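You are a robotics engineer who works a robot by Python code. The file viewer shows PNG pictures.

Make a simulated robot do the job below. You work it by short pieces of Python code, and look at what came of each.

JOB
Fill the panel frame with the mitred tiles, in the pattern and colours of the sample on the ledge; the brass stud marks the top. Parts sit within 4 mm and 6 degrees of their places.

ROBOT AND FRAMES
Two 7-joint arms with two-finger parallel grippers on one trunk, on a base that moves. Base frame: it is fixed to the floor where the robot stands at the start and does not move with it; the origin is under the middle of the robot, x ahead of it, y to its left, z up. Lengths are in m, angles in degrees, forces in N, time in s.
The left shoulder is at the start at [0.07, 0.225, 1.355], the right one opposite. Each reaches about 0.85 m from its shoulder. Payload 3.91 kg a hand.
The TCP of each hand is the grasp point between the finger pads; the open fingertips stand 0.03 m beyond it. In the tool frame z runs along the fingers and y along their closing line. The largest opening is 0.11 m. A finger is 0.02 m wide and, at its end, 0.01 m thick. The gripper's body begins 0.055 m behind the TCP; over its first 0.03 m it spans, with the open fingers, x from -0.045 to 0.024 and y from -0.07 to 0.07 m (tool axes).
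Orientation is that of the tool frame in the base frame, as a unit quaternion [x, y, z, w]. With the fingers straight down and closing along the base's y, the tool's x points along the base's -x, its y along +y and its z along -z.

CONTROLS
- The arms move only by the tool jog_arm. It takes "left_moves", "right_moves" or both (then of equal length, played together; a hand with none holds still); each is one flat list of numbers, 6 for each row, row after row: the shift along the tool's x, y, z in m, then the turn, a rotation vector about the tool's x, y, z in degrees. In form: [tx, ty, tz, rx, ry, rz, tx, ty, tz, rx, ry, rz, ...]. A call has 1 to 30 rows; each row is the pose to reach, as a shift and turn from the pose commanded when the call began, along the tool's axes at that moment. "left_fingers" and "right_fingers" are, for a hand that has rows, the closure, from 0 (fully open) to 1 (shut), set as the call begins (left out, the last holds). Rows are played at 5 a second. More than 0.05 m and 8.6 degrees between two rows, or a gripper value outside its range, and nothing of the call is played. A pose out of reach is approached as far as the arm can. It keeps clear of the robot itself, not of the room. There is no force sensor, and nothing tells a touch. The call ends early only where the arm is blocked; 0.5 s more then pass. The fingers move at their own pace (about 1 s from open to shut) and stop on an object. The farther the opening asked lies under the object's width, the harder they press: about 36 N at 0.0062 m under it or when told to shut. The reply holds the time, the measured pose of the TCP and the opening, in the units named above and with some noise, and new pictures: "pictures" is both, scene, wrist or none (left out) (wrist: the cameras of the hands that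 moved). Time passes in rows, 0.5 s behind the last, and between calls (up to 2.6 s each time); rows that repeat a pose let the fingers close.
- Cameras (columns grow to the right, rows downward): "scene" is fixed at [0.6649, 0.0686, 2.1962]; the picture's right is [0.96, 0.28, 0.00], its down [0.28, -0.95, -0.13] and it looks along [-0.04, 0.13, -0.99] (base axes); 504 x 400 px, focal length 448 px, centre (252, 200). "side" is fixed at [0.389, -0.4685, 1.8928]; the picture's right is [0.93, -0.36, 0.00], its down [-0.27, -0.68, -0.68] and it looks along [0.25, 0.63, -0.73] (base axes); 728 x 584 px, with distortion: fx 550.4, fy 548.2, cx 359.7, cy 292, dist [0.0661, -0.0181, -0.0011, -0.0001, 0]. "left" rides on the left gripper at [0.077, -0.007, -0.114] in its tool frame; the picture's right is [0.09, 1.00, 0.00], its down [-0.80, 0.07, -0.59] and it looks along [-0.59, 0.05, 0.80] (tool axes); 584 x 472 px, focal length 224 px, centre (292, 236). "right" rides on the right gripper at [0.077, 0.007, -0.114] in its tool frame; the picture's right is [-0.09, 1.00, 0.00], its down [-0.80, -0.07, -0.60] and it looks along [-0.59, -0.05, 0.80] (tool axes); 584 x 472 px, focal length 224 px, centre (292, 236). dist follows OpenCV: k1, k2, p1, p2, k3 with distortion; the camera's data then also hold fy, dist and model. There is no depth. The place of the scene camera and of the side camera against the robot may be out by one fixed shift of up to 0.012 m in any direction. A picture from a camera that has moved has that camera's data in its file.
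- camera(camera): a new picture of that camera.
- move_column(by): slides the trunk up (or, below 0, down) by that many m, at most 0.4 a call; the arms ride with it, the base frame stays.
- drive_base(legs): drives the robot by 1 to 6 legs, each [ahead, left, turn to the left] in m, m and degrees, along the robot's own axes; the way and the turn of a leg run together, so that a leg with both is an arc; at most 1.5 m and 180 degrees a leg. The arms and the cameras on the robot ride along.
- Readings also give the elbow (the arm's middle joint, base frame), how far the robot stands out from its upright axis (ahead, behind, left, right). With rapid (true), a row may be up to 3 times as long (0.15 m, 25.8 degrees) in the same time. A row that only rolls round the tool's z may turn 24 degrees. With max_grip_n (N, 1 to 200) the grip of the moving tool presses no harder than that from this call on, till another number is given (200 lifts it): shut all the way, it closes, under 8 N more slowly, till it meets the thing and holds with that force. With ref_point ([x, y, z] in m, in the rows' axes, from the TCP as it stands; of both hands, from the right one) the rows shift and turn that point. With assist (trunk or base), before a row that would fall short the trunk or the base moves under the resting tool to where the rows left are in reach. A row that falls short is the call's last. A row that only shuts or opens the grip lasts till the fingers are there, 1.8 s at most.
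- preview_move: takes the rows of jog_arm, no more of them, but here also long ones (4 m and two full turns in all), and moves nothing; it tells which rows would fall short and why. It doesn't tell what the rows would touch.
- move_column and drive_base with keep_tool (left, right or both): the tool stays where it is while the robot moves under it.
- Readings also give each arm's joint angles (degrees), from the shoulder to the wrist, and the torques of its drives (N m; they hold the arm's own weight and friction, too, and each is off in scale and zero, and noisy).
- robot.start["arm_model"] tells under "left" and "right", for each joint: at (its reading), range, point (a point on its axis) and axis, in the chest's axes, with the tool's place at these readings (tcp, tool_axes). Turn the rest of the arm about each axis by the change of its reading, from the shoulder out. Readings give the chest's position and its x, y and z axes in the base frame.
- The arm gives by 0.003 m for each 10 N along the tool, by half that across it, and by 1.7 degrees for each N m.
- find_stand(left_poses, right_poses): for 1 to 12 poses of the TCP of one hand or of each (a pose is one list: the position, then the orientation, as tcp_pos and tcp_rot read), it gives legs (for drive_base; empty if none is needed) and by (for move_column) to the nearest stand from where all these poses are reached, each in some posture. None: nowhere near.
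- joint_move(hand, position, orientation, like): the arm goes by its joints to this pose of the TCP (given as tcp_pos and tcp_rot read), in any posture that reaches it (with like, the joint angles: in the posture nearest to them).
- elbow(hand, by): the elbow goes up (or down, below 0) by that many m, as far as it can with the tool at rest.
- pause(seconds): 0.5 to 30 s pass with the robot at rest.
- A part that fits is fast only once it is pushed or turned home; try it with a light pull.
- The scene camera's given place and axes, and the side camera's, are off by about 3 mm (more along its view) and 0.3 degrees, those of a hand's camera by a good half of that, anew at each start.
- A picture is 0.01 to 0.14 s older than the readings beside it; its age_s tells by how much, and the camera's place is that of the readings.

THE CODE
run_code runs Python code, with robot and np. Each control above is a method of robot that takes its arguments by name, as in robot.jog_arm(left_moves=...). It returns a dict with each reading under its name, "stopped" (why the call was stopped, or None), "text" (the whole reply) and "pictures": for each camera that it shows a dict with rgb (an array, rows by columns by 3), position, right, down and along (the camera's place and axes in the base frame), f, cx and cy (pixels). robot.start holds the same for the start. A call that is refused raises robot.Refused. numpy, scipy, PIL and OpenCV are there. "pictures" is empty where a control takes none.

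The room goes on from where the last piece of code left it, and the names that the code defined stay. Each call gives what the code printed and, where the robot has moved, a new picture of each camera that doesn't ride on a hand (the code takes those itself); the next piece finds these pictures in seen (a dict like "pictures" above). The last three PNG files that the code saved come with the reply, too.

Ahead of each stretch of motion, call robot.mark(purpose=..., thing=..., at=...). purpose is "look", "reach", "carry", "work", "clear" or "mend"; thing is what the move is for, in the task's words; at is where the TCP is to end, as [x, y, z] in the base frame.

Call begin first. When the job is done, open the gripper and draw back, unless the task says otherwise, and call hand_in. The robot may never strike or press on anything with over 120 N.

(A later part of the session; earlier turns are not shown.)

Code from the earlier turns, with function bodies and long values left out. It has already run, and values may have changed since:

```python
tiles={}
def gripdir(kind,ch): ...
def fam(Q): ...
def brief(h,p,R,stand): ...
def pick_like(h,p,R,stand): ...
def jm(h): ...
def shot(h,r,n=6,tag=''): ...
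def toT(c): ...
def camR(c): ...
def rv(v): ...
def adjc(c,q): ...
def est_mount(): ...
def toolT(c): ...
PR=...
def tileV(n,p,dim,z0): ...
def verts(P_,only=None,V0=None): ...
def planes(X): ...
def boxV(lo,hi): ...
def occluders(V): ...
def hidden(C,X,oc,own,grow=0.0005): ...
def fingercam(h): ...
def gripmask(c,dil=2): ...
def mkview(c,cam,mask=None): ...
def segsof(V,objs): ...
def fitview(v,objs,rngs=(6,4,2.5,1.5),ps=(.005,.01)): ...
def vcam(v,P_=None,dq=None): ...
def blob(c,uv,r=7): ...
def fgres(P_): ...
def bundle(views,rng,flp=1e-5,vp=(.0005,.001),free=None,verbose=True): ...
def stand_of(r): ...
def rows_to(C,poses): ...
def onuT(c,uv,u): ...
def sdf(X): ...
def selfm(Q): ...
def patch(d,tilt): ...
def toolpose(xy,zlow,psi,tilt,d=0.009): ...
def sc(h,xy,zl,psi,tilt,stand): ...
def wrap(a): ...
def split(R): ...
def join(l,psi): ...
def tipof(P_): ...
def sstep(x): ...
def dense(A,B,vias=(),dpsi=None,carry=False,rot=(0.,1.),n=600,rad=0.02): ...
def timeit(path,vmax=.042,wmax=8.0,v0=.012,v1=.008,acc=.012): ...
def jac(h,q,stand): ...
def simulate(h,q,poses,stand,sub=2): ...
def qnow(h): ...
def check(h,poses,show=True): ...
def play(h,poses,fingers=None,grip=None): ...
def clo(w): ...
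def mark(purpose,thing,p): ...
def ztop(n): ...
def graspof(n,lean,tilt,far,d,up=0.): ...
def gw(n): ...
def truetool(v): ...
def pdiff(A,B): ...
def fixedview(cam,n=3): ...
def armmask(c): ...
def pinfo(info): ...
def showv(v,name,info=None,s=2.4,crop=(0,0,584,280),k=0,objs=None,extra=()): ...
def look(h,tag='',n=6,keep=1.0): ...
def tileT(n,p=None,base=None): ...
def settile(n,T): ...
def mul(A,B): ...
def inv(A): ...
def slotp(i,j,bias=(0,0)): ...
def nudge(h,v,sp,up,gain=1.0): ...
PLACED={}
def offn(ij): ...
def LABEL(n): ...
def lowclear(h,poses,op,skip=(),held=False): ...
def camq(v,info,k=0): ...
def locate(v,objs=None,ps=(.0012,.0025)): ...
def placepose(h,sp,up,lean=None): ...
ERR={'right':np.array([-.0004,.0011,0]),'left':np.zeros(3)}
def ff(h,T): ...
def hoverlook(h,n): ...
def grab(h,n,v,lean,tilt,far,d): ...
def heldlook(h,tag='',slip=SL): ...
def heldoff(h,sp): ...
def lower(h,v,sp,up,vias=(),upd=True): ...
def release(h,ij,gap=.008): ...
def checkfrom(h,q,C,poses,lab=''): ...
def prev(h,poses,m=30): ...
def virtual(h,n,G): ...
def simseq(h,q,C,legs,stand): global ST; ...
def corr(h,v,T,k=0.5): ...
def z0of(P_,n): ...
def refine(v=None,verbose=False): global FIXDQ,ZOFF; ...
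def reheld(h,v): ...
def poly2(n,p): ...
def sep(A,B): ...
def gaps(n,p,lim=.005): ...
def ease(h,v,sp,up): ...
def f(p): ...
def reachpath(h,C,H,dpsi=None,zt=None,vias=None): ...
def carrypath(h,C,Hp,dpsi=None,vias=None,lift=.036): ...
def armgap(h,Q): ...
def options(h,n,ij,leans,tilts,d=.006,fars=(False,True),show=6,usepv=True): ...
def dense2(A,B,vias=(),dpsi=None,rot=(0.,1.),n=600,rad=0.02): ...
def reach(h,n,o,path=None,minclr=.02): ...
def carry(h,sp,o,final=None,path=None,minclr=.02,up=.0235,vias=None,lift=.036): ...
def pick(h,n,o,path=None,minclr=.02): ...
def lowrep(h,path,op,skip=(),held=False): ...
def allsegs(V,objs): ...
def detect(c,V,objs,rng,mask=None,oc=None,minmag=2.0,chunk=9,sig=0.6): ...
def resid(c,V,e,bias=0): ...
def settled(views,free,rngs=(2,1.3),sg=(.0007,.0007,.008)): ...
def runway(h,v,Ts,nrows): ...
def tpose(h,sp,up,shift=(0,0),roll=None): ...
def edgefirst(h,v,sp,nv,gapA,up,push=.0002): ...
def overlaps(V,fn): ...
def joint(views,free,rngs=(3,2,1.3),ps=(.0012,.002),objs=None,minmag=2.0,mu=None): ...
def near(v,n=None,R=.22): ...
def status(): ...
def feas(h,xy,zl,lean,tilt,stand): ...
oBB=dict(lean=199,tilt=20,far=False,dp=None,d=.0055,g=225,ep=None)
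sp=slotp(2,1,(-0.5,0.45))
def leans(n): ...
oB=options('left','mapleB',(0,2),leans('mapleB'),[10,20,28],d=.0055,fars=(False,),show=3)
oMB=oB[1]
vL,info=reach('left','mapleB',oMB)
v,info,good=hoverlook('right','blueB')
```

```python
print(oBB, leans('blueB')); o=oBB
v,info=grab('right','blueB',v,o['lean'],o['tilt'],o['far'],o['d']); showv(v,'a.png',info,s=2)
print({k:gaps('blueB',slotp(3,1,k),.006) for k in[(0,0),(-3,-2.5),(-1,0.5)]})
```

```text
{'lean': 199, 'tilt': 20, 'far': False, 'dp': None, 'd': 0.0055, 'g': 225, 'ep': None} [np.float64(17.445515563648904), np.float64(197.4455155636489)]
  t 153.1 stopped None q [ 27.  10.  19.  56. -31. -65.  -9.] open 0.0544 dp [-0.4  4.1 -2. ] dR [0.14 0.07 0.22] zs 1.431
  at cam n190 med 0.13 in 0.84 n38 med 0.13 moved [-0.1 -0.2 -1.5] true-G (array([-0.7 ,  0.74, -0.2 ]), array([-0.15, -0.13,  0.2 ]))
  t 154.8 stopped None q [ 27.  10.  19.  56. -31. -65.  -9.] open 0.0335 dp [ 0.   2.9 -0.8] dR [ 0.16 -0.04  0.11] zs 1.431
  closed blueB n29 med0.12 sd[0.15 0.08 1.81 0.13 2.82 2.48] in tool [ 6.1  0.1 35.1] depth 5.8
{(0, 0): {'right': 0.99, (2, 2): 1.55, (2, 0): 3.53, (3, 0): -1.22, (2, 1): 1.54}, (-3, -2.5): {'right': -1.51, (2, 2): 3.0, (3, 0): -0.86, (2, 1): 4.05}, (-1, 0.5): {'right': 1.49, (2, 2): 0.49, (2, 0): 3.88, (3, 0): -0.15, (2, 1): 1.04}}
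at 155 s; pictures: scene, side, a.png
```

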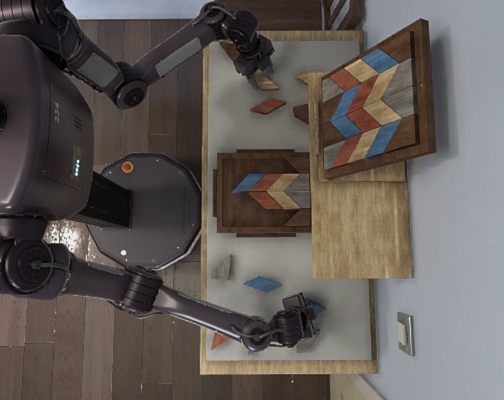

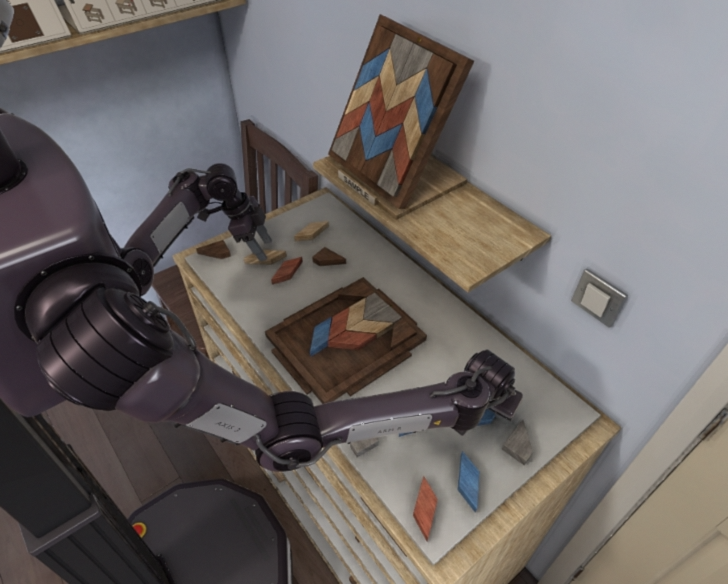

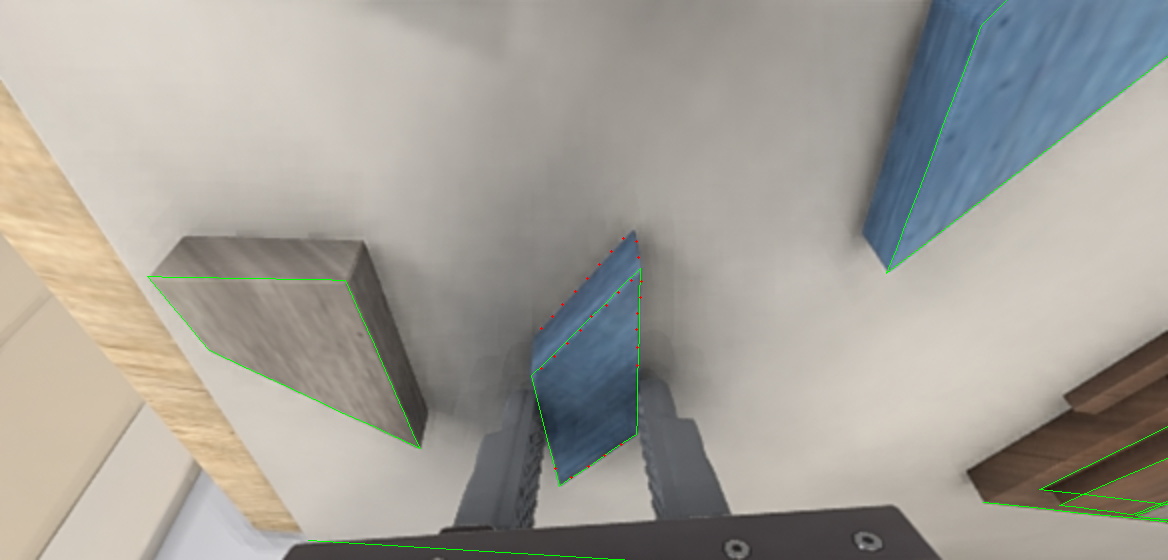

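```python
print(gaps('brownD',PR['brownD']))
sp=slotp(3,1,(-7.5,-2.3)); v,info=carry('right',sp,o,final=slotp(3,1))
info=settled([v],['redB','greyA','brownD','mapleC']); print(pinfo(info)); status(); reheld('right',v); print(heldoff('right',sp),gaps('blueB',PR['blueB'],.005),gaps('brownD',PR['brownD']))
showv(v,'a.png',info,s=3,crop=(130,60,470,280))
```

```text
{'top': 1.36, 'right': 0.82, (2, 0): 2.46, (2, 1): 1.22}
right 11 rows; sim end [ 14.  -6.   2.  81. -40. -77.  -7.] err 0.0002 clr min 34 end 49 jm 16 self 15 | every row is in reach
  low gap 4.4 mm to brownD at 100%
  arm gap 0.250 every row is in reach
  t 157.9 stopped None q [ 14.  -6.   2.  80. -40. -77.  -6.] open 0.0335 dp [ 0.4  3.1 -0.8] dR [ 0.02  0.03 -0.03] zs 1.4306
  held cam n260 med 0.23 in 0.72 | n29 med 0.24 slip [-0.3 -0.2  1.1  0.1 -6.3 -2.6] true-cmd [ 0.08  2.64 -0.83]
  off [ 0.01  1.22  0.07 23.29 -0.38 -0.01] {'right': -0.14, (2, 2): 1.53, (3, 0): 3.31, (2, 1): 2.58}
redB n42 med0.11 sd[0.2  0.14 3.36] greyA n5 med0.72 sd[0.19 0.39 6.24] brownD n9 med0.34 sd[0.4  0.26 5.22] mapleC n8 med0.05 sd[0.54 0.48 7.34]
   00:+0.7,+0.9,+0.1 10:+0.0,+1.2,+0.0 11:+0.5,+1.4,+0.5 12:+0.6,+0.8,+0.8 13:+1.6,+0.9,+1.9 20:+1.2,+2.2,-0.0 21:+0.4,+0.4,-0.1 22:-0.8,-0.8,+0.9 30:-0.8,-0.2,-2.1
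[-0.1   1.24  0.06 23.27 -0.37 -0.04] {'right': -0.12, (2, 2): 1.98, (3, 0): 2.99, (2, 1): 2.39} {'top': 1.14, 'right': 0.41, (2, 0): 3.07, (2, 1): 1.59}
at 158 s; pictures: scene, side, a.png
```

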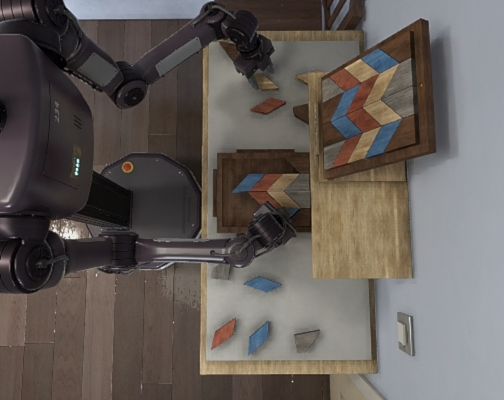

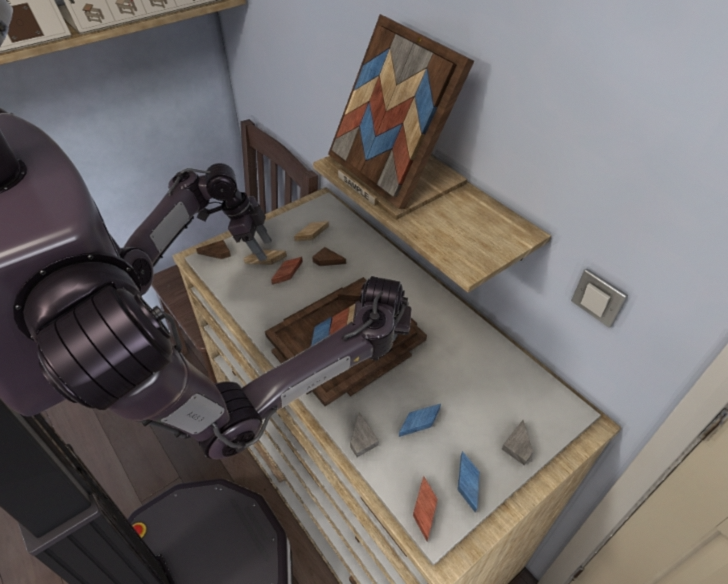

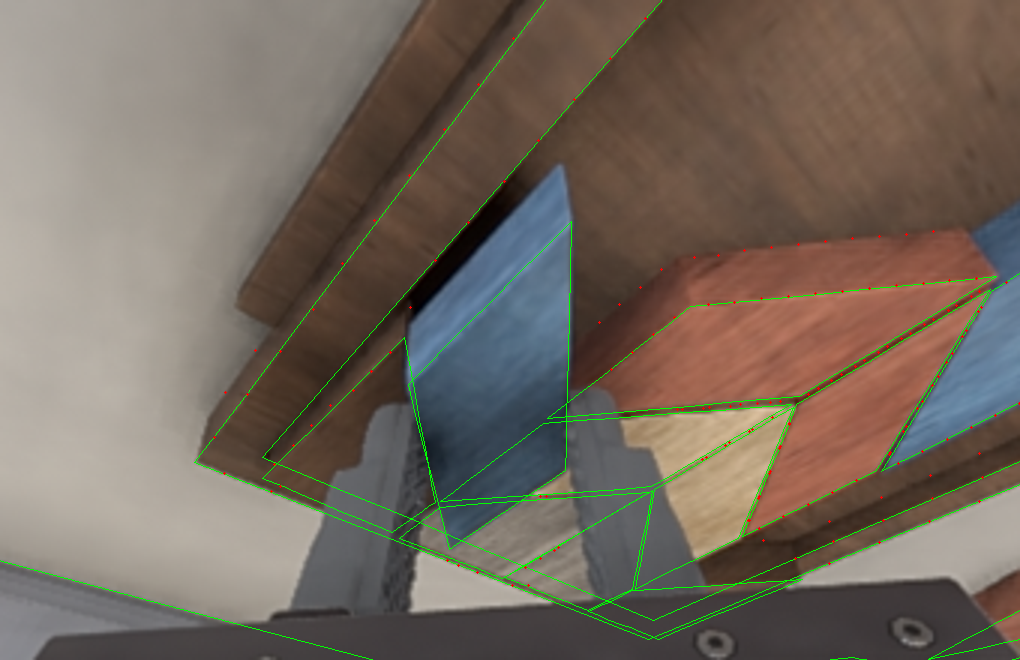

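```python
def setoff(ij,du,dv,yaw):
    n=PLACED[ij]; sp=slotp(*ij,(du,dv)); a=sp[2]+np.radians(yaw); PR[n][:2]=sp[:2]; PR[n][2]=a+np.pi*np.round((PR[n][2]-a)/np.pi)
setoff((2,0),.7,1.8,-.1); setoff((2,1),.6,.6,-.2)
ERR['right']=np.array([-.0002,.0023,-.0006])
sp=slotp(3,1,(0.0,0.1)); setoff((3,0),0.3,-0.3,-0.5)
v,info=lower('right',v,sp,.0086,vias=[(-7.3,-1.6,14.5),(-3.5,0,13),(0,0,12)])
info=settled([v],['redB','brownD'],sg=(.001,.001,.015)); print(pinfo(info)); status(); reheld('right',v); print(heldoff('right',sp),gaps('blueB',PR['blueB'],.005),gaps('brownD',PR['brownD']))
showv(v,'a.png',info,s=3,crop=(130,60,470,280))
```

```text
t 159.4 stopped None q [ 16.  -5.   1.  76. -39. -74.  -7.] open 0.0335 dp [-1.   3.9 -0.4] dR [0.1  0.09 0.11] zs 1.4306
  held cam n270 med 0.23 in 0.75 | n29 med 0.14 slip [-0.1 -0.1  0.8  0.1  3.6 -2.4] true-cmd [-0.35  3.26 -0.7 ]
  off [-0.39  0.8   0.16  8.81  0.31 -0.03]
redB n48 med0.16 sd[0.21 0.12 2.99] brownD n5 med0.34 sd[0.46 0.38 8.06]
   00:+0.7,+0.9,+0.1 10:+0.0,+1.2,+0.0 11:+0.5,+1.4,+0.5 12:+0.6,+0.8,+0.8 13:+1.6,+0.9,+1.9 20:+0.7,+1.8,-0.1 21:+0.6,+0.6,-0.2 22:-0.8,-0.7,+0.9 30:+1.1,+0.6,-0.2
[-0.37  0.82  0.16  8.81  0.31 -0.03] {'right': 1.78, (2, 2): 1.11, (2, 0): 3.04, (3, 0): 2.01, (2, 1): 0.41} {'top': 0.01, 'right': 1.55, (2, 0): 2.21, (2, 1): 2.08}
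at 159 s; pictures: scene, side, a.png
```

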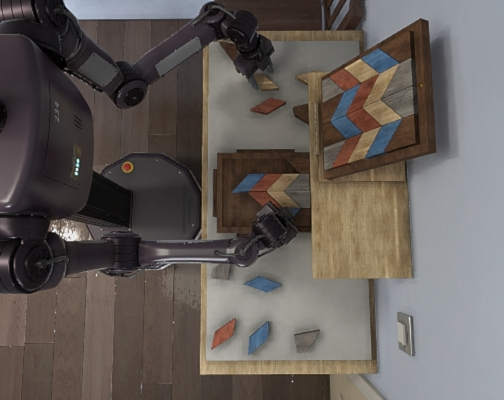

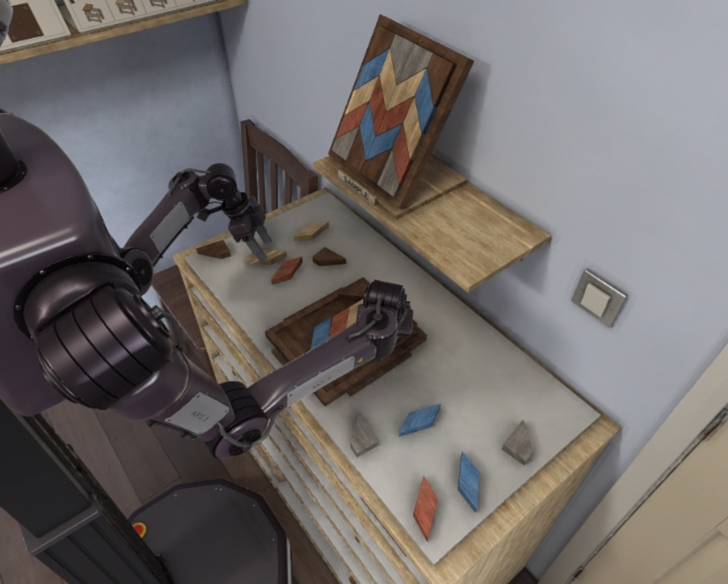

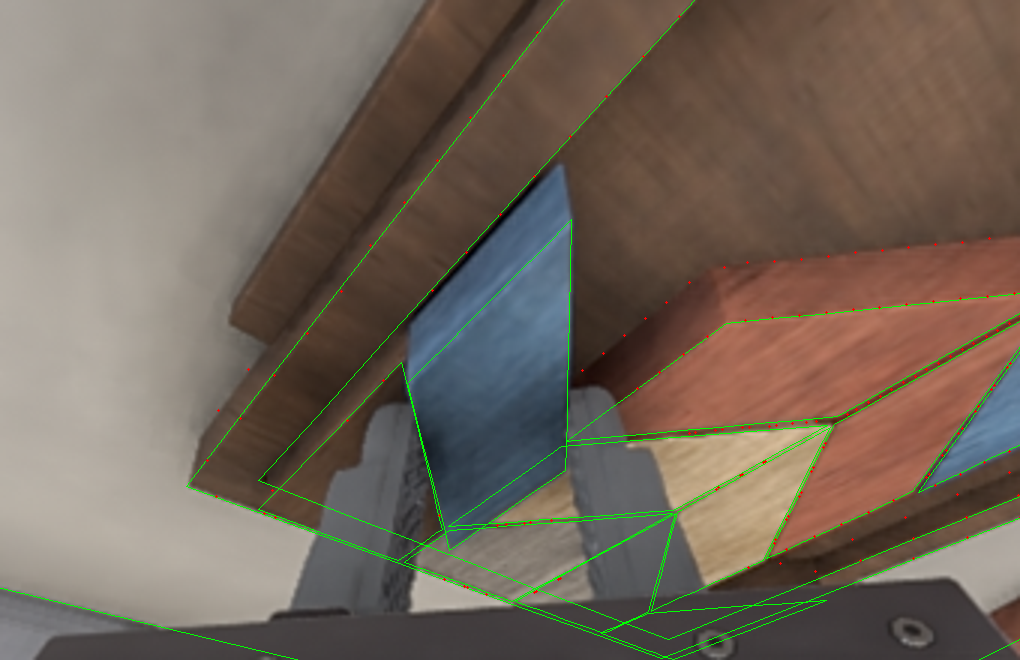

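```python
setoff((3,0),-0.3,0.1,-1.0)
v,info=release('right',(3,1),.005); info=settled([v],['redB','brownD','blueB','mapleC'],sg=(.001,.001,.015)); print(pinfo(info)); status()
showv(v,'a.png',info,s=3,crop=(130,60,470,280))
ERR['right']=np.array([-.0003,.0026,-.0006])
O={}
for n in('blueC','blueD'):
  for ij in((0,1),(2,3)):
    print(n,ij); O[n,ij]=options('right',n,ij,leans(n),[10,20,28],d=.0055,fars=(False,),show=3)
```

```text
t 160.5 stopped None q [ 16.  -5.   1.  76. -39. -74.  -7.] open 0.0419 dp [-0.8  3.7  0.1] dR [0.02 0.31 0.22] zs 1.4306
  released cam n304 med 0.22 in 0.74 n29 med 0.11 z 0.0 shift [-0.2 -0.8 12. ] off nominal [-0.56  0.12  0.85]
redB n47 med0.18 sd[0.21 0.13 3.21] brownD n10 med0.19 sd[0.48 0.31 6.46] blueB n29 med0.09 sd[0.16 0.12 2.27] mapleC n17 med0.07 sd[0.58 0.36 8.11]
   00:+0.7,+0.9,+0.1 10:+0.0,+1.2,+0.0 11:+0.5,+1.4,+0.5 12:+0.6,+0.8,+0.8 13:+1.6,+0.9,+1.9 20:+0.7,+1.8,-0.1 21:+0.2,+0.4,+0.1 22:-0.8,-0.9,+0.9 30:+0.2,-0.4,-0.7 31:-0.6,+0.1,+0.9
blueC (0, 1)
0 cost 35 lean 160 tilt 20 far 0 turn -65,-25 clr 43 je 6 self 9 (13, 13) [ -3   9  -1  94  -6 -73  28] [ 35 -16 -49  45  20 -81  73] every row is in reach
1 cost 39 lean 160 tilt 28 far 0 turn -65,-25 clr 44 je 4 self 10 (13, 13) [ -7  14  -7  97   2 -64  29] [ 37 -18 -58  41  31 -79  70] every row is in reach
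2 cost 41 lean 160 tilt 10 far 0 turn -65,-25 clr 19 je 5 self 2 (13, 13) [  4   4   6  89 -13 -83  27] [ 35 -17 -37  46  12 -82  72] every row is in reach
blueC (2, 3)
0 cost 24 lean 160 tilt 10 far 0 turn -65,-25 clr 44 je 19 self 2 (13, 10) [  4   4   6  89 -13 -83  27] [ 12   4 -39  88  11 -93  72] every row is in reach
1 cost 26 lean 160 tilt 20 far 0 turn -65,-25 clr 44 je 19 self 10 (13, 10) [ -3   9  -1  94  -6 -73  28] [ 18  10 -56  87  23 -92  75] every row is in reach
2 cost 27 lean 160 tilt 28 far 0 turn -65,-25 clr 44 je 18 self 10 (13, 10) [ -7  14  -7  97   2 -64  29] [ 26  12 -72  84  41 -94  71] every row is in reach
blueD (0, 1)
0 cost 39 lean 220 tilt 20 far 0 turn -5,-84 clr 44 je 6 self 2 (12, 17) [ 20   6  52  68 -63 -81 -30] [ 35 -16 -49  45  21 -81  72] every row is in reach
1 cost 46 lean 220 tilt 10 far 0 turn -5,-84 clr 17 je 6 self 0 (12, 17) [ 18   9  41  69 -56 -84 -26] [ 35 -17 -37  46   8 -82  75] every row is in reach
2 cost 48 lean 220 tilt 28 far 0 turn -5,-84 clr 44 je 2 self 4 (12, 17) [ 22   6  61  65 -70 -78 -31] [ 36 -21 -56  38  39 -77  62] every row is in reach
blueD (2, 3)
0 cost 30 lean 220 tilt 10 far 0 turn -5,-84 clr 44 je 19 self 0 (12, 16) [ 18   9  41  69 -56 -84 -26] [ 11   4 -37  88  -1 -93  81] every row is in reach
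1 cost 31 lean 220 tilt 20 far 0 turn -5,-84 clr 44 je 17 self 2 (12, 16) [ 20   6  52  68 -63 -81 -30] [ 18  10 -55  88  20 -92  78] every row is in reach
2 cost 37 lean 220 tilt 28 far 0 turn -5,-84 clr 44 je 9 self 3 (12, 16) [ 22   6  61  65 -70 -78 -31] [ 27   8 -76  80  62 -94  53] every row is in reach
at 161 s; pictures: scene, side, a.png
```

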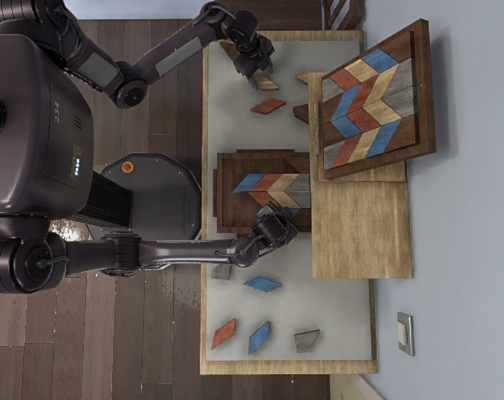

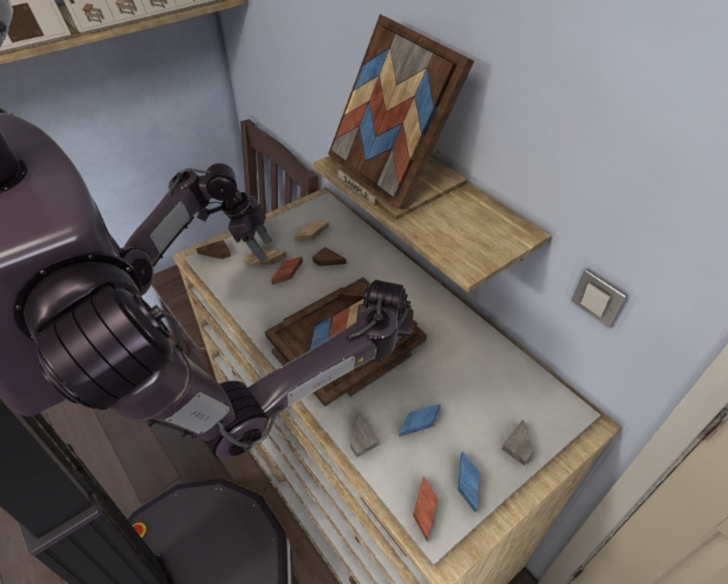

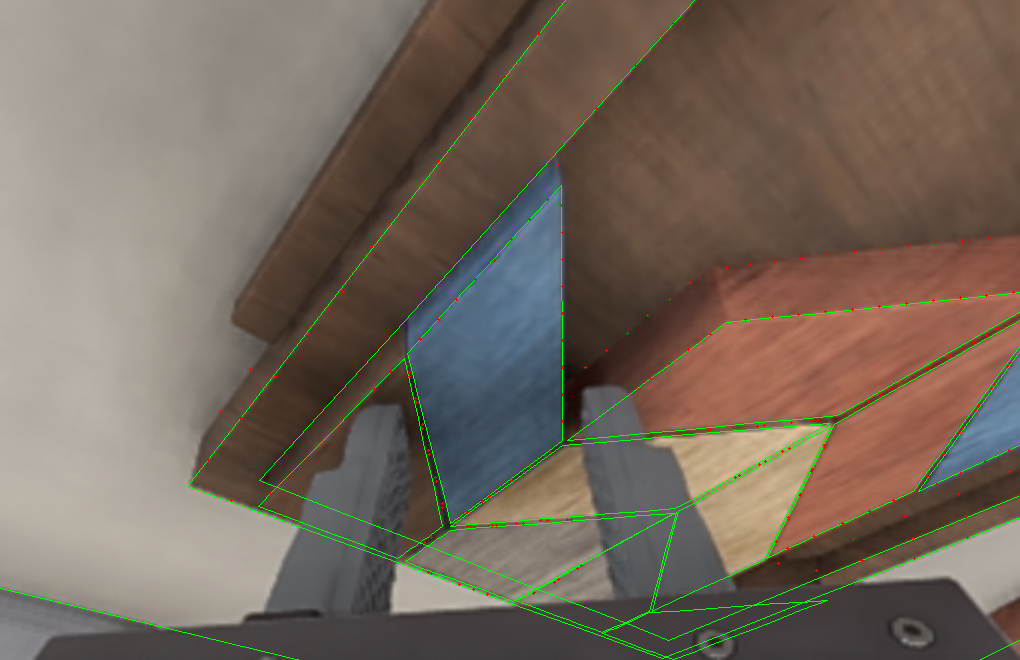

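```python
o=O['blueD',(2,3)][1]; v,info=pick('right','blueD',o); showv(v,'a.png',info,s=2)
print({k:gaps('blueD',slotp(2,3,k),.006) for k in[(0,0),(-3,-3),(0,-0.3)]})
```

```text
right 12 rows; sim end [ 22.   5.  56.  70. -66. -85. -29.] err 0.0001 clr min 44 end 101 jm 15 self 4 | every row is in reach
  low gap 11.0 mm to blueD at 100%
  arm gap 0.251 at grasp 36.3 mm to redD
  t 163.8 stopped None q [ 22.   5.  56.  70. -66. -86. -28.] open 0.0547 dp [ 1.   3.5 -1.8] dR [-0.12  0.31  0.07] zs 1.432
  hover cam n233 med 0.24 in 0.73 cam n234 med 0.18 in 0.80 blueD n38 med 0.17 moved [-0.3  0.8 -4.7] true-cmd (array([ 0.49,  3.21, -0.82]), array([-0.08,  0.34,  0.16]))
  t 165.0 stopped None q [ 19.   6.  52.  68. -63. -80. -29.] open 0.0547 dp [ 0.1  4.3 -1.8] dR [-0.25  0.08  0.07] zs 1.432
  at cam n233 med 0.17 in 0.77 n40 med 0.17 moved [-0.1  0.   1.1] true-G (array([-0.91,  1.07, -0.88]), array([-0.1 , -0.06, -0.12]))
  t 166.8 stopped None q [ 20.   6.  52.  68. -63. -80. -29.] open 0.0339 dp [ 0.5  4.2 -2. ] dR [0.11 0.02 0.17] zs 1.432
  closed blueD n31 med0.18 sd[0.11 0.12 2.42 0.13 2.73 2.49] in tool [ 7.1  0.3 34.3] depth 6.2
{(0, 0): {(1, 2): 2.46, (2, 2): -0.97, (1, 3): 0.37}, (-3, -3): {(2, 2): 3.27, (1, 3): 3.37}, (0, -0.3): {(1, 2): 2.67, (2, 2): -0.76, (1, 3): 0.67}}
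at 167 s; pictures: scene, side, a.png
```

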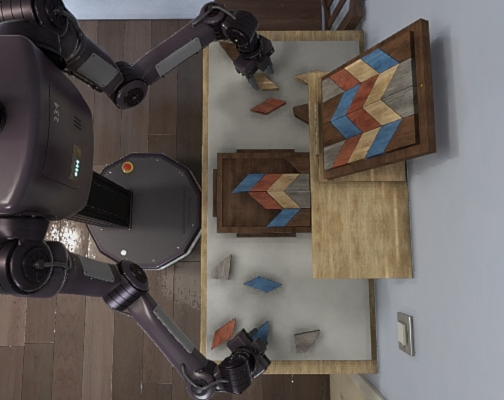

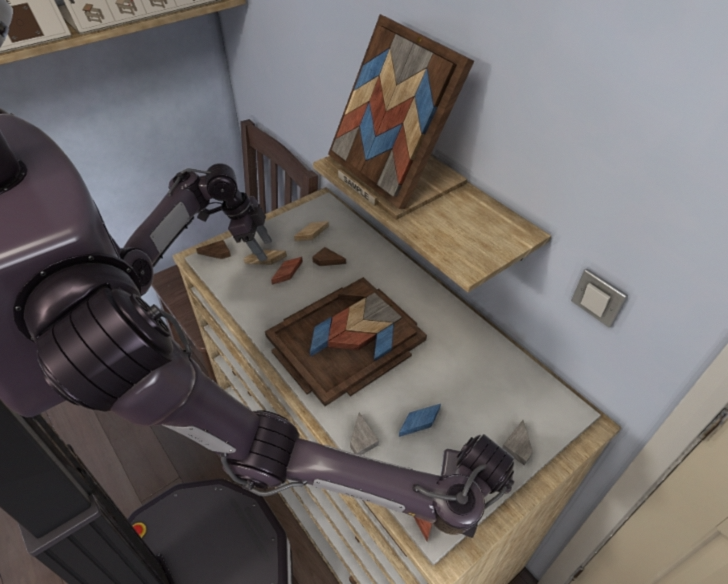

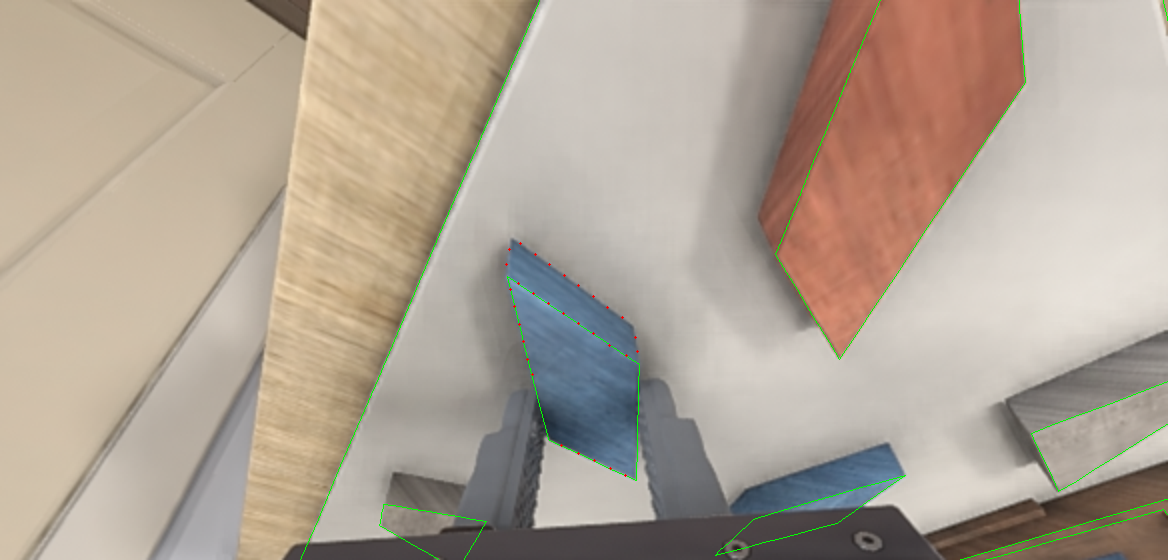

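```python
ERR['right']=np.array([-.0003,.0028,-.0006])
sp=slotp(2,3,(-2.5,-3)); v,info=carry('right',sp,o,final=slotp(2,3))
info=settled([v],['redB','blueA','redC','blueB']); print(pinfo(info)); status(); reheld('right',v); print(heldoff('right',sp),gaps('blueD',PR['blueD'],.005))
showv(v,'a.png',info,s=3,crop=(130,60,470,280))
```

```text
right 16 rows; sim end [ 18.  12. -55.  91.  20. -95.  77.] err 0.0000 clr min 96 end 118 jm 13 self 3 | every row is in reach
  low gap 4.4 mm to redB at 100%
  arm gap 0.179 every row is in reach
  t 171.0 stopped None q [ 18.  12. -55.  91.  21. -95.  76.] open 0.0337 dp [ 1.3  2.3 -1. ] dR [ 0.12 -0.12  0.05] zs 1.4313
  held cam n289 med 0.23 in 0.78 | n31 med 0.33 slip [-0.3 -0.   0.7  0.2  6.8 -2.3] true-cmd [ 0.63  2.65 -0.13]
  off [ 0.59 -0.05  0.03 24.19  0.62 -0.1 ] {(2, 2): 2.55, (1, 3): 3.45}
redB n7 med0.09 sd[0.33 0.19 6.1 ] blueA n58 med0.24 sd[0.1  0.07 1.42] redC n19 med0.05 sd[0.22 0.17 4.56] blueB n7 med0.08 sd[0.34 0.27 6.91]
   00:+0.7,+0.9,+0.1 10:+0.0,+1.2,+0.0 11:+0.5,+1.4,+0.5 12:+1.1,+0.6,+0.7 13:+1.8,+1.4,+2.0 20:+0.7,+1.8,-0.1 21:+0.2,+0.4,+0.1 22:-1.4,-0.9,+0.8 30:+0.2,-0.4,-0.7 31:-0.2,+0.3,+0.9
[ 0.57  0.04  0.02 24.15  0.55 -0.13] {(2, 2): 2.14, (1, 3): 3.7}
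at 171 s; pictures: scene, side, a.png
```

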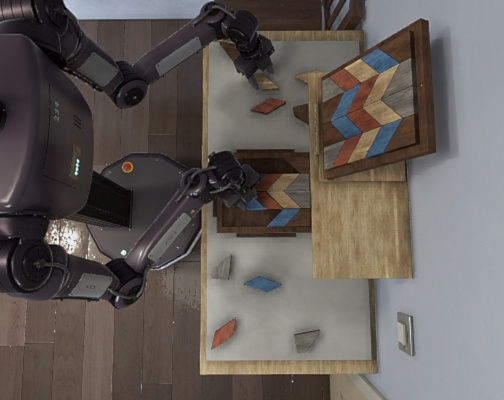

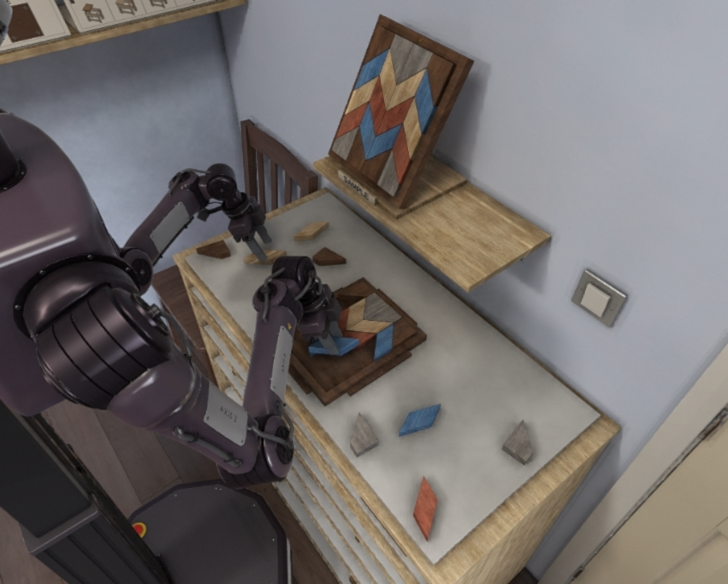

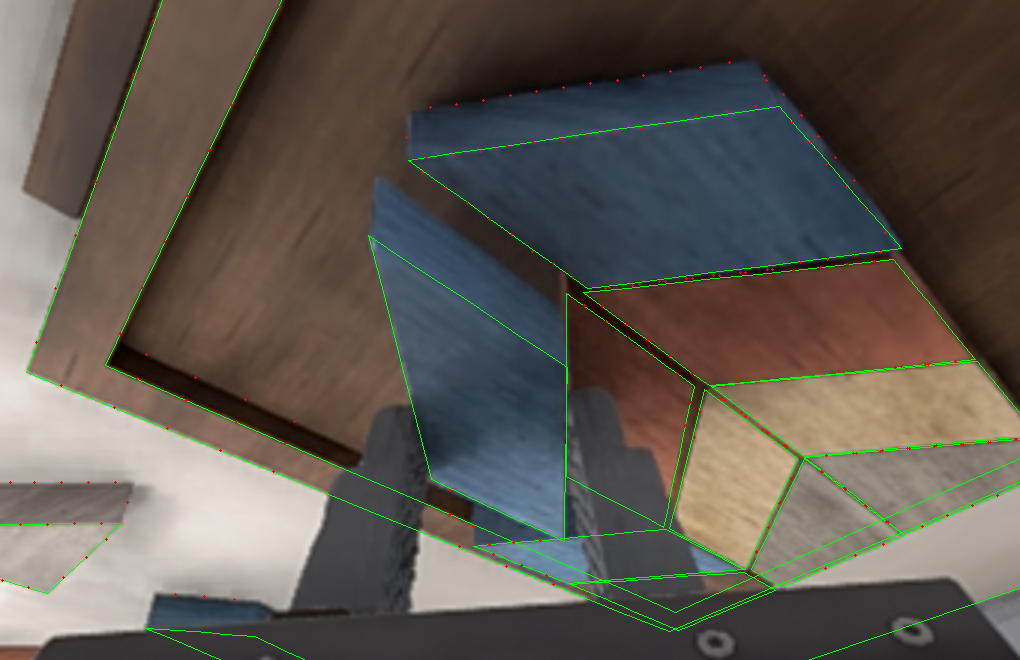

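```python
sp=slotp(2,3,(0.7,0.2)); setoff((2,2),-0.3,0.0,0.2)
v,info=lower('right',v,sp,.009,vias=[(-3,-3.2,10.5)])
info=settled([v],['redB','blueA','redC'],sg=(.001,.001,.012)); print(pinfo(info)); status(); reheld('right',v); print(heldoff('right',sp),gaps('blueD',PR['blueD'],.005))
showv(v,'a.png',info,s=3,crop=(130,60,470,280))
```

```text
t 172.3 stopped None q [ 19.  11. -56.  88.  21. -93.  76.] open 0.0337 dp [ 0.7  2.  -0.7] dR [ 0.21 -0.11  0.11] zs 1.4313
  held cam n296 med 0.23 in 0.77 | n22 med 0.25 slip [-0.  -0.  -0.5  0.1  0.5 -0.6] true-cmd [ 0.66  2.42 -0.52]
  off [ 0.45 -0.42 -0.01  8.71  0.01 -0.02]
redB n5 med0.10 sd[ 0.77  0.44 11.25] blueA n61 med0.24 sd[0.09 0.06 1.41] redC n26 med0.09 sd[0.23 0.16 5.05]
   00:+0.7,+0.9,+0.1 10:+0.0,+1.2,+0.0 11:+0.5,+1.4,+0.5 12:+1.1,+0.5,+0.8 13:+1.9,+1.5,+1.8 20:+0.7,+1.8,-0.1 21:+0.2,+0.4,+0.1 22:-0.1,+0.2,+0.1 30:+0.2,-0.4,-0.7 31:-0.2,+0.3,+0.9
[ 0.46 -0.35 -0.04  8.72 -0.   -0.01] {(1, 2): 1.89, (2, 2): 0.21, (1, 3): 1.13}
at 172 s; pictures: scene, side, a.png
```

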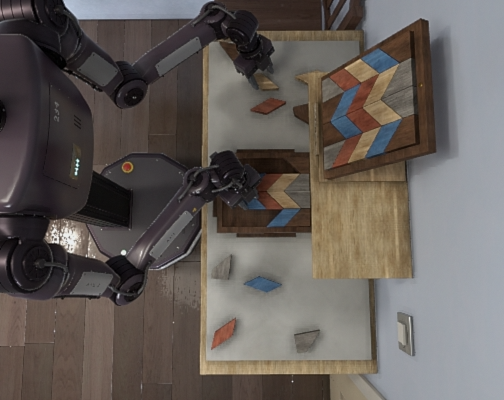

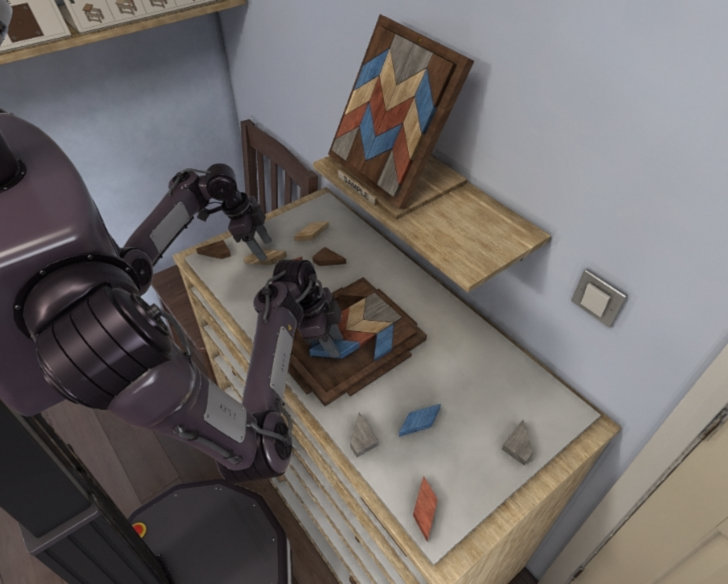

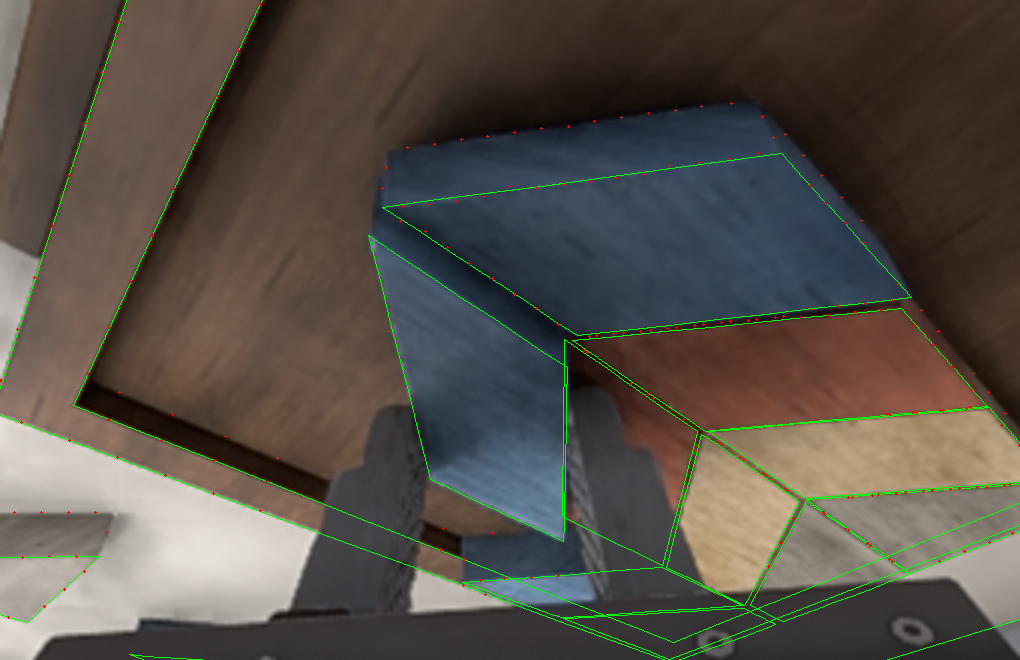

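```python
v,info=release('right',(2,3),.005); info=settled([v],['redB','blueA','redC','blueD','mapleA','mapleC']); print(pinfo(info)); status()
showv(v,'a.png',info,s=3,crop=(130,60,470,280))
oo=options('right','blueC',(0,1),leans('blueC'),[15,20,24,28],d=.0055,fars=(False,),show=4)
```

```text
t 174.2 stopped None q [ 19.  10. -56.  87.  21. -93.  76.] open 0.0397 dp [ 0.4  2.2 -1.1] dR [-0.02  0.16  0.04] zs 1.4313
  released cam n324 med 0.20 in 0.78 n28 med 0.12 z 0.0 shift [ 0.3 -0.6 -1.2] off nominal [ 1.43 -0.75 -0.1 ]
redB n10 med0.08 sd[0.44 0.22 6.24] blueA n57 med0.25 sd[0.09 0.07 1.38] redC n26 med0.11 sd[0.2  0.13 3.95] blueD n28 med0.15 sd[0.13 0.09 2.18] mapleA n22 med0.17 sd[0.48 0.15 5.04] mapleC n7 med0.06 sd[0.52 0.36 7.3 ]
   00:+0.7,+0.9,+0.1 10:+0.0,+1.2,+0.0 11:+0.8,+1.1,+0.3 12:+1.0,+0.4,+0.8 13:+1.7,+1.4,+1.9 20:+0.7,+1.8,-0.1 21:+0.2,+0.4,+0.2 22:-0.7,+0.2,-0.1 23:+1.4,-0.8,-0.1 30:+0.2,-0.4,-0.7 31:-0.2,+0.3,+0.9
0 cost 32 lean 160 tilt 20 far 0 turn 25,-24 clr 43 je 6 self 8 (10, 13) [ -3  10  -1  94  -8 -73  30] [ 36 -16 -49  45  19 -81  74] every row is in reach
1 cost 32 lean 160 tilt 24 far 0 turn 25,-24 clr 53 je 7 self 10 (10, 13) [ -5  14  -5  96  -7 -68  35] [ 36 -16 -54  45  21 -81  77] every row is in reach
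2 cost 32 lean 160 tilt 15 far 0 turn 25,-24 clr 31 je 6 self 6 (10, 13) [  0   6   2  92  -7 -78  25] [ 35 -17 -43  46  18 -81  71] every row is in reach
3 cost 33 lean 160 tilt 28 far 0 turn 25,-24 clr 63 je 7 self 13 (10, 13) [ -6  20 -10  97  -5 -64  41] [ 37 -16 -59  43  22 -81  79] every row is in reach
at 174 s; pictures: scene, side, a.png
```

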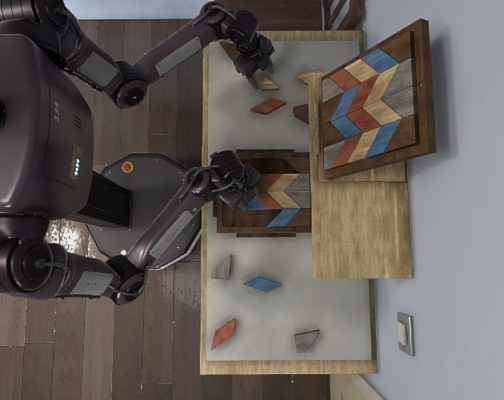

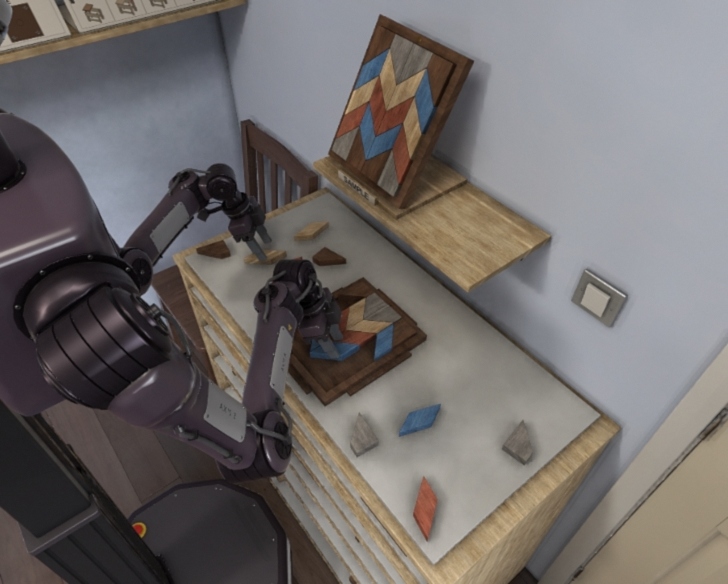

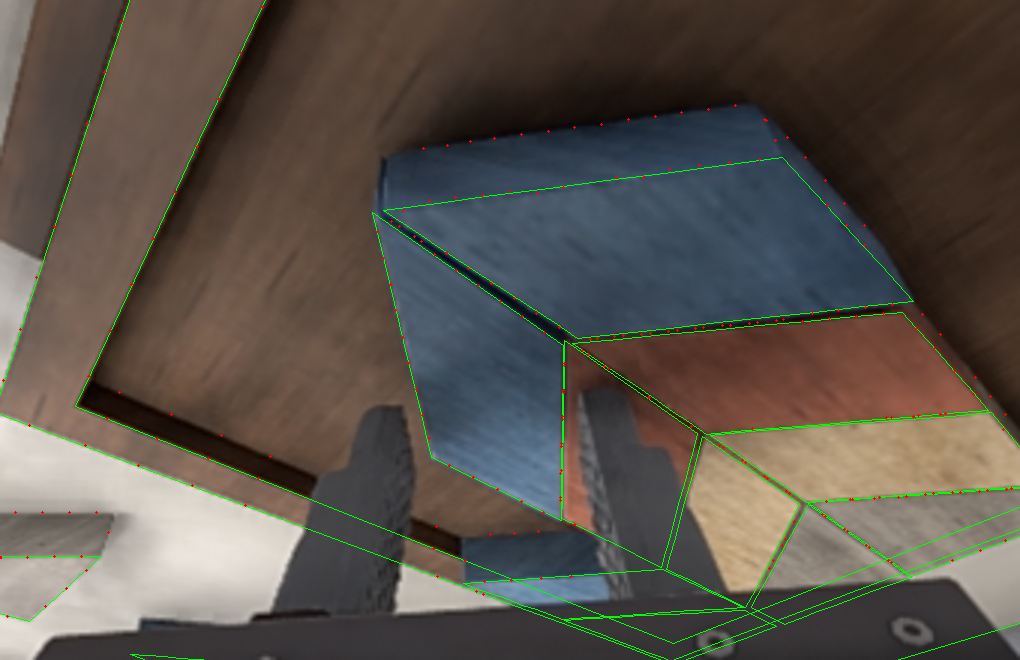

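```python
o=oo[1]; v,info=pick('right','blueC',o); showv(v,'a.png',info,s=2)
print({k:gaps('blueC',slotp(0,1,k),.006) for k in[(0,0),(-6,3.2),(0,0.3)]})
```

```text
right 10 rows; sim end [ -5.  13.  -3.  99.  -8. -71.  35.] err 0.0002 clr min 99 end 99 jm 20 self 10 | every row is in reach
  low gap 11.0 mm to blueC at 100%
  arm gap 0.182 at grasp 40.5 mm to redD
  t 177.1 stopped None q [ -4.  13.  -3.  98.  -9. -71.  35.] open 0.0549 dp [ 0.5  3.5 -1.2] dR [ 0.32  0.12 -0.13] zs 1.4313
  hover cam n131 med 0.22 in 0.73 cam n131 med 0.15 in 0.82 blueC n38 med 0.15 moved [0.2 0.1 1.1] true-cmd (array([-0.7 ,  2.74, -1.06]), array([ 0.13, -0.07, -0.24]))
  t 177.8 stopped None q [ -4.  14.  -4.  96.  -8. -69.  36.] open 0.0549 dp [-0.6  3.7 -1.1] dR [0.16 0.26 0.07] zs 1.4313
  at cam n123 med 0.18 in 0.83 n36 med 0.24 moved [ 0.2 -0.2  0.1] true-G (array([-0.4 ,  0.29, -0.15]), array([-0.23,  0.17,  0.25]))
  t 179.6 stopped None q [ -4.  14.  -5.  96.  -8. -68.  36.] open 0.0337 dp [-0.1  3.7 -1.3] dR [-0.1   0.11 -0.08] zs 1.4313
  closed blueC n29 med0.15 sd[0.15 0.11 2.67 0.13 2.71 2.58] in tool [ 8.2  0.1 35.5] depth 5.0
{(0, 0): {'left': 0.99, (1, 0): 0.85, (1, 2): 0.52, (0, 0): 1.99, (1, 1): -0.3}, (-6, 3.2): {'left': -2.21, (1, 2): 3.2, (0, 0): 3.97, (1, 1): 2.94}, (0, 0.3): {'left': 0.69, (1, 0): 1.07, (1, 2): 0.73, (0, 0): 1.77, (1, 1): 0.0}}
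at 180 s; pictures: scene, side, a.png
```

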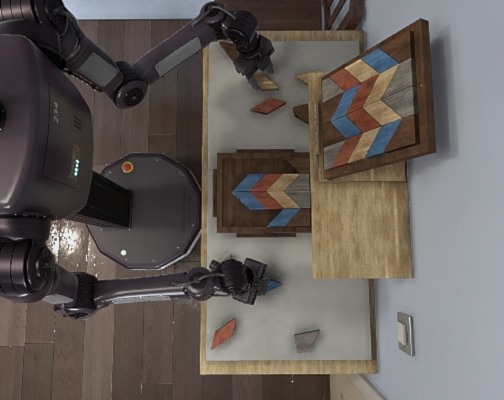

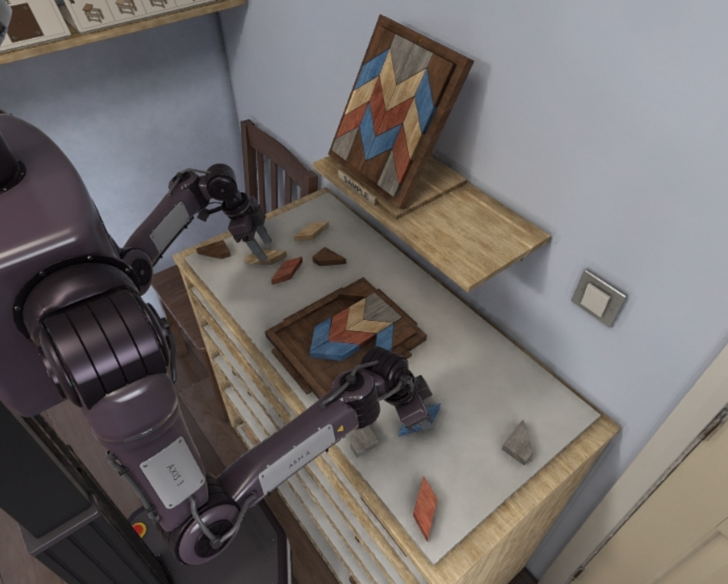

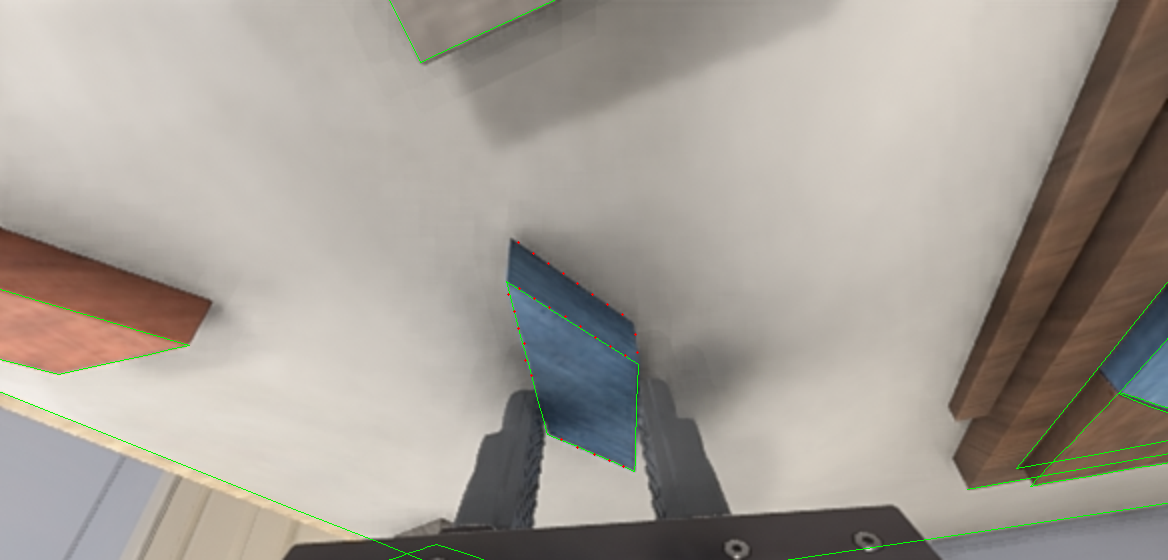

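```python
sp=slotp(0,1,(-4.5,3.2)); v,info=carry('right',sp,o,final=slotp(0,1))
info=settled([v],['mapleA','redC','brownC','greyB','mapleC']); print(pinfo(info)); status(); reheld('right',v); print(heldoff('right',sp),gaps('blueC',PR['blueC'],.005))
showv(v,'a.png',info,s=3,crop=(130,60,470,280))
```

```text
right 13 rows; sim end [ 36. -14. -55.  50.  21. -85.  77.] err 0.0001 clr min 55 end 55 jm 8 self 12 | every row is in reach
  low gap 4.4 mm to redC at 100%
  arm gap 0.089 every row is in reach
  t 183.7 stopped None q [ 37. -12. -55.  52.   6. -86.  90.] open 0.0337 dp [0.4 3.3 0.9] dR [ 0.18  0.03 -0.19] zs 1.4311
  held cam n339 med 0.17 in 0.77 | n28 med 0.22 slip [-0.5  0.2  0.3  0.1  7.6 -4.2] true-cmd [-0.5   4.13  0.19]
  off [-0.72  1.48 -0.17 24.41  0.46 -0.24] {'left': -3.83, (0, 0): 2.34}
mapleA n6 med0.12 sd[0.64 0.53 7.64] redC n28 med0.05 sd[0.35 0.14 5.  ] brownC n9 med0.08 sd[0.36 0.16 4.  ] greyB n6 med0.33 sd[0.64 0.19 7.88] mapleC n8 med0.06 sd[0.54 0.5  7.32]
   00:+0.4,+0.5,+0.1 10:+1.1,+1.5,+0.1 11:+0.4,+1.4,+0.2 12:-0.1,+0.4,+0.6 13:+1.7,+1.4,+1.9 20:+0.7,+1.8,-0.1 21:-0.0,+0.0,+0.2 22:-0.7,+0.2,-0.1 23:+1.4,-0.8,-0.1 30:+0.2,-0.4,-0.7 31:-0.2,+0.3,+0.9
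[-0.88  1.46 -0.18 24.43  0.42 -0.28] {'left': -3.82, (1, 2): 4.83, (0, 0): 1.96, (1, 1): 3.99}
at 184 s; pictures: scene, side, a.png
```

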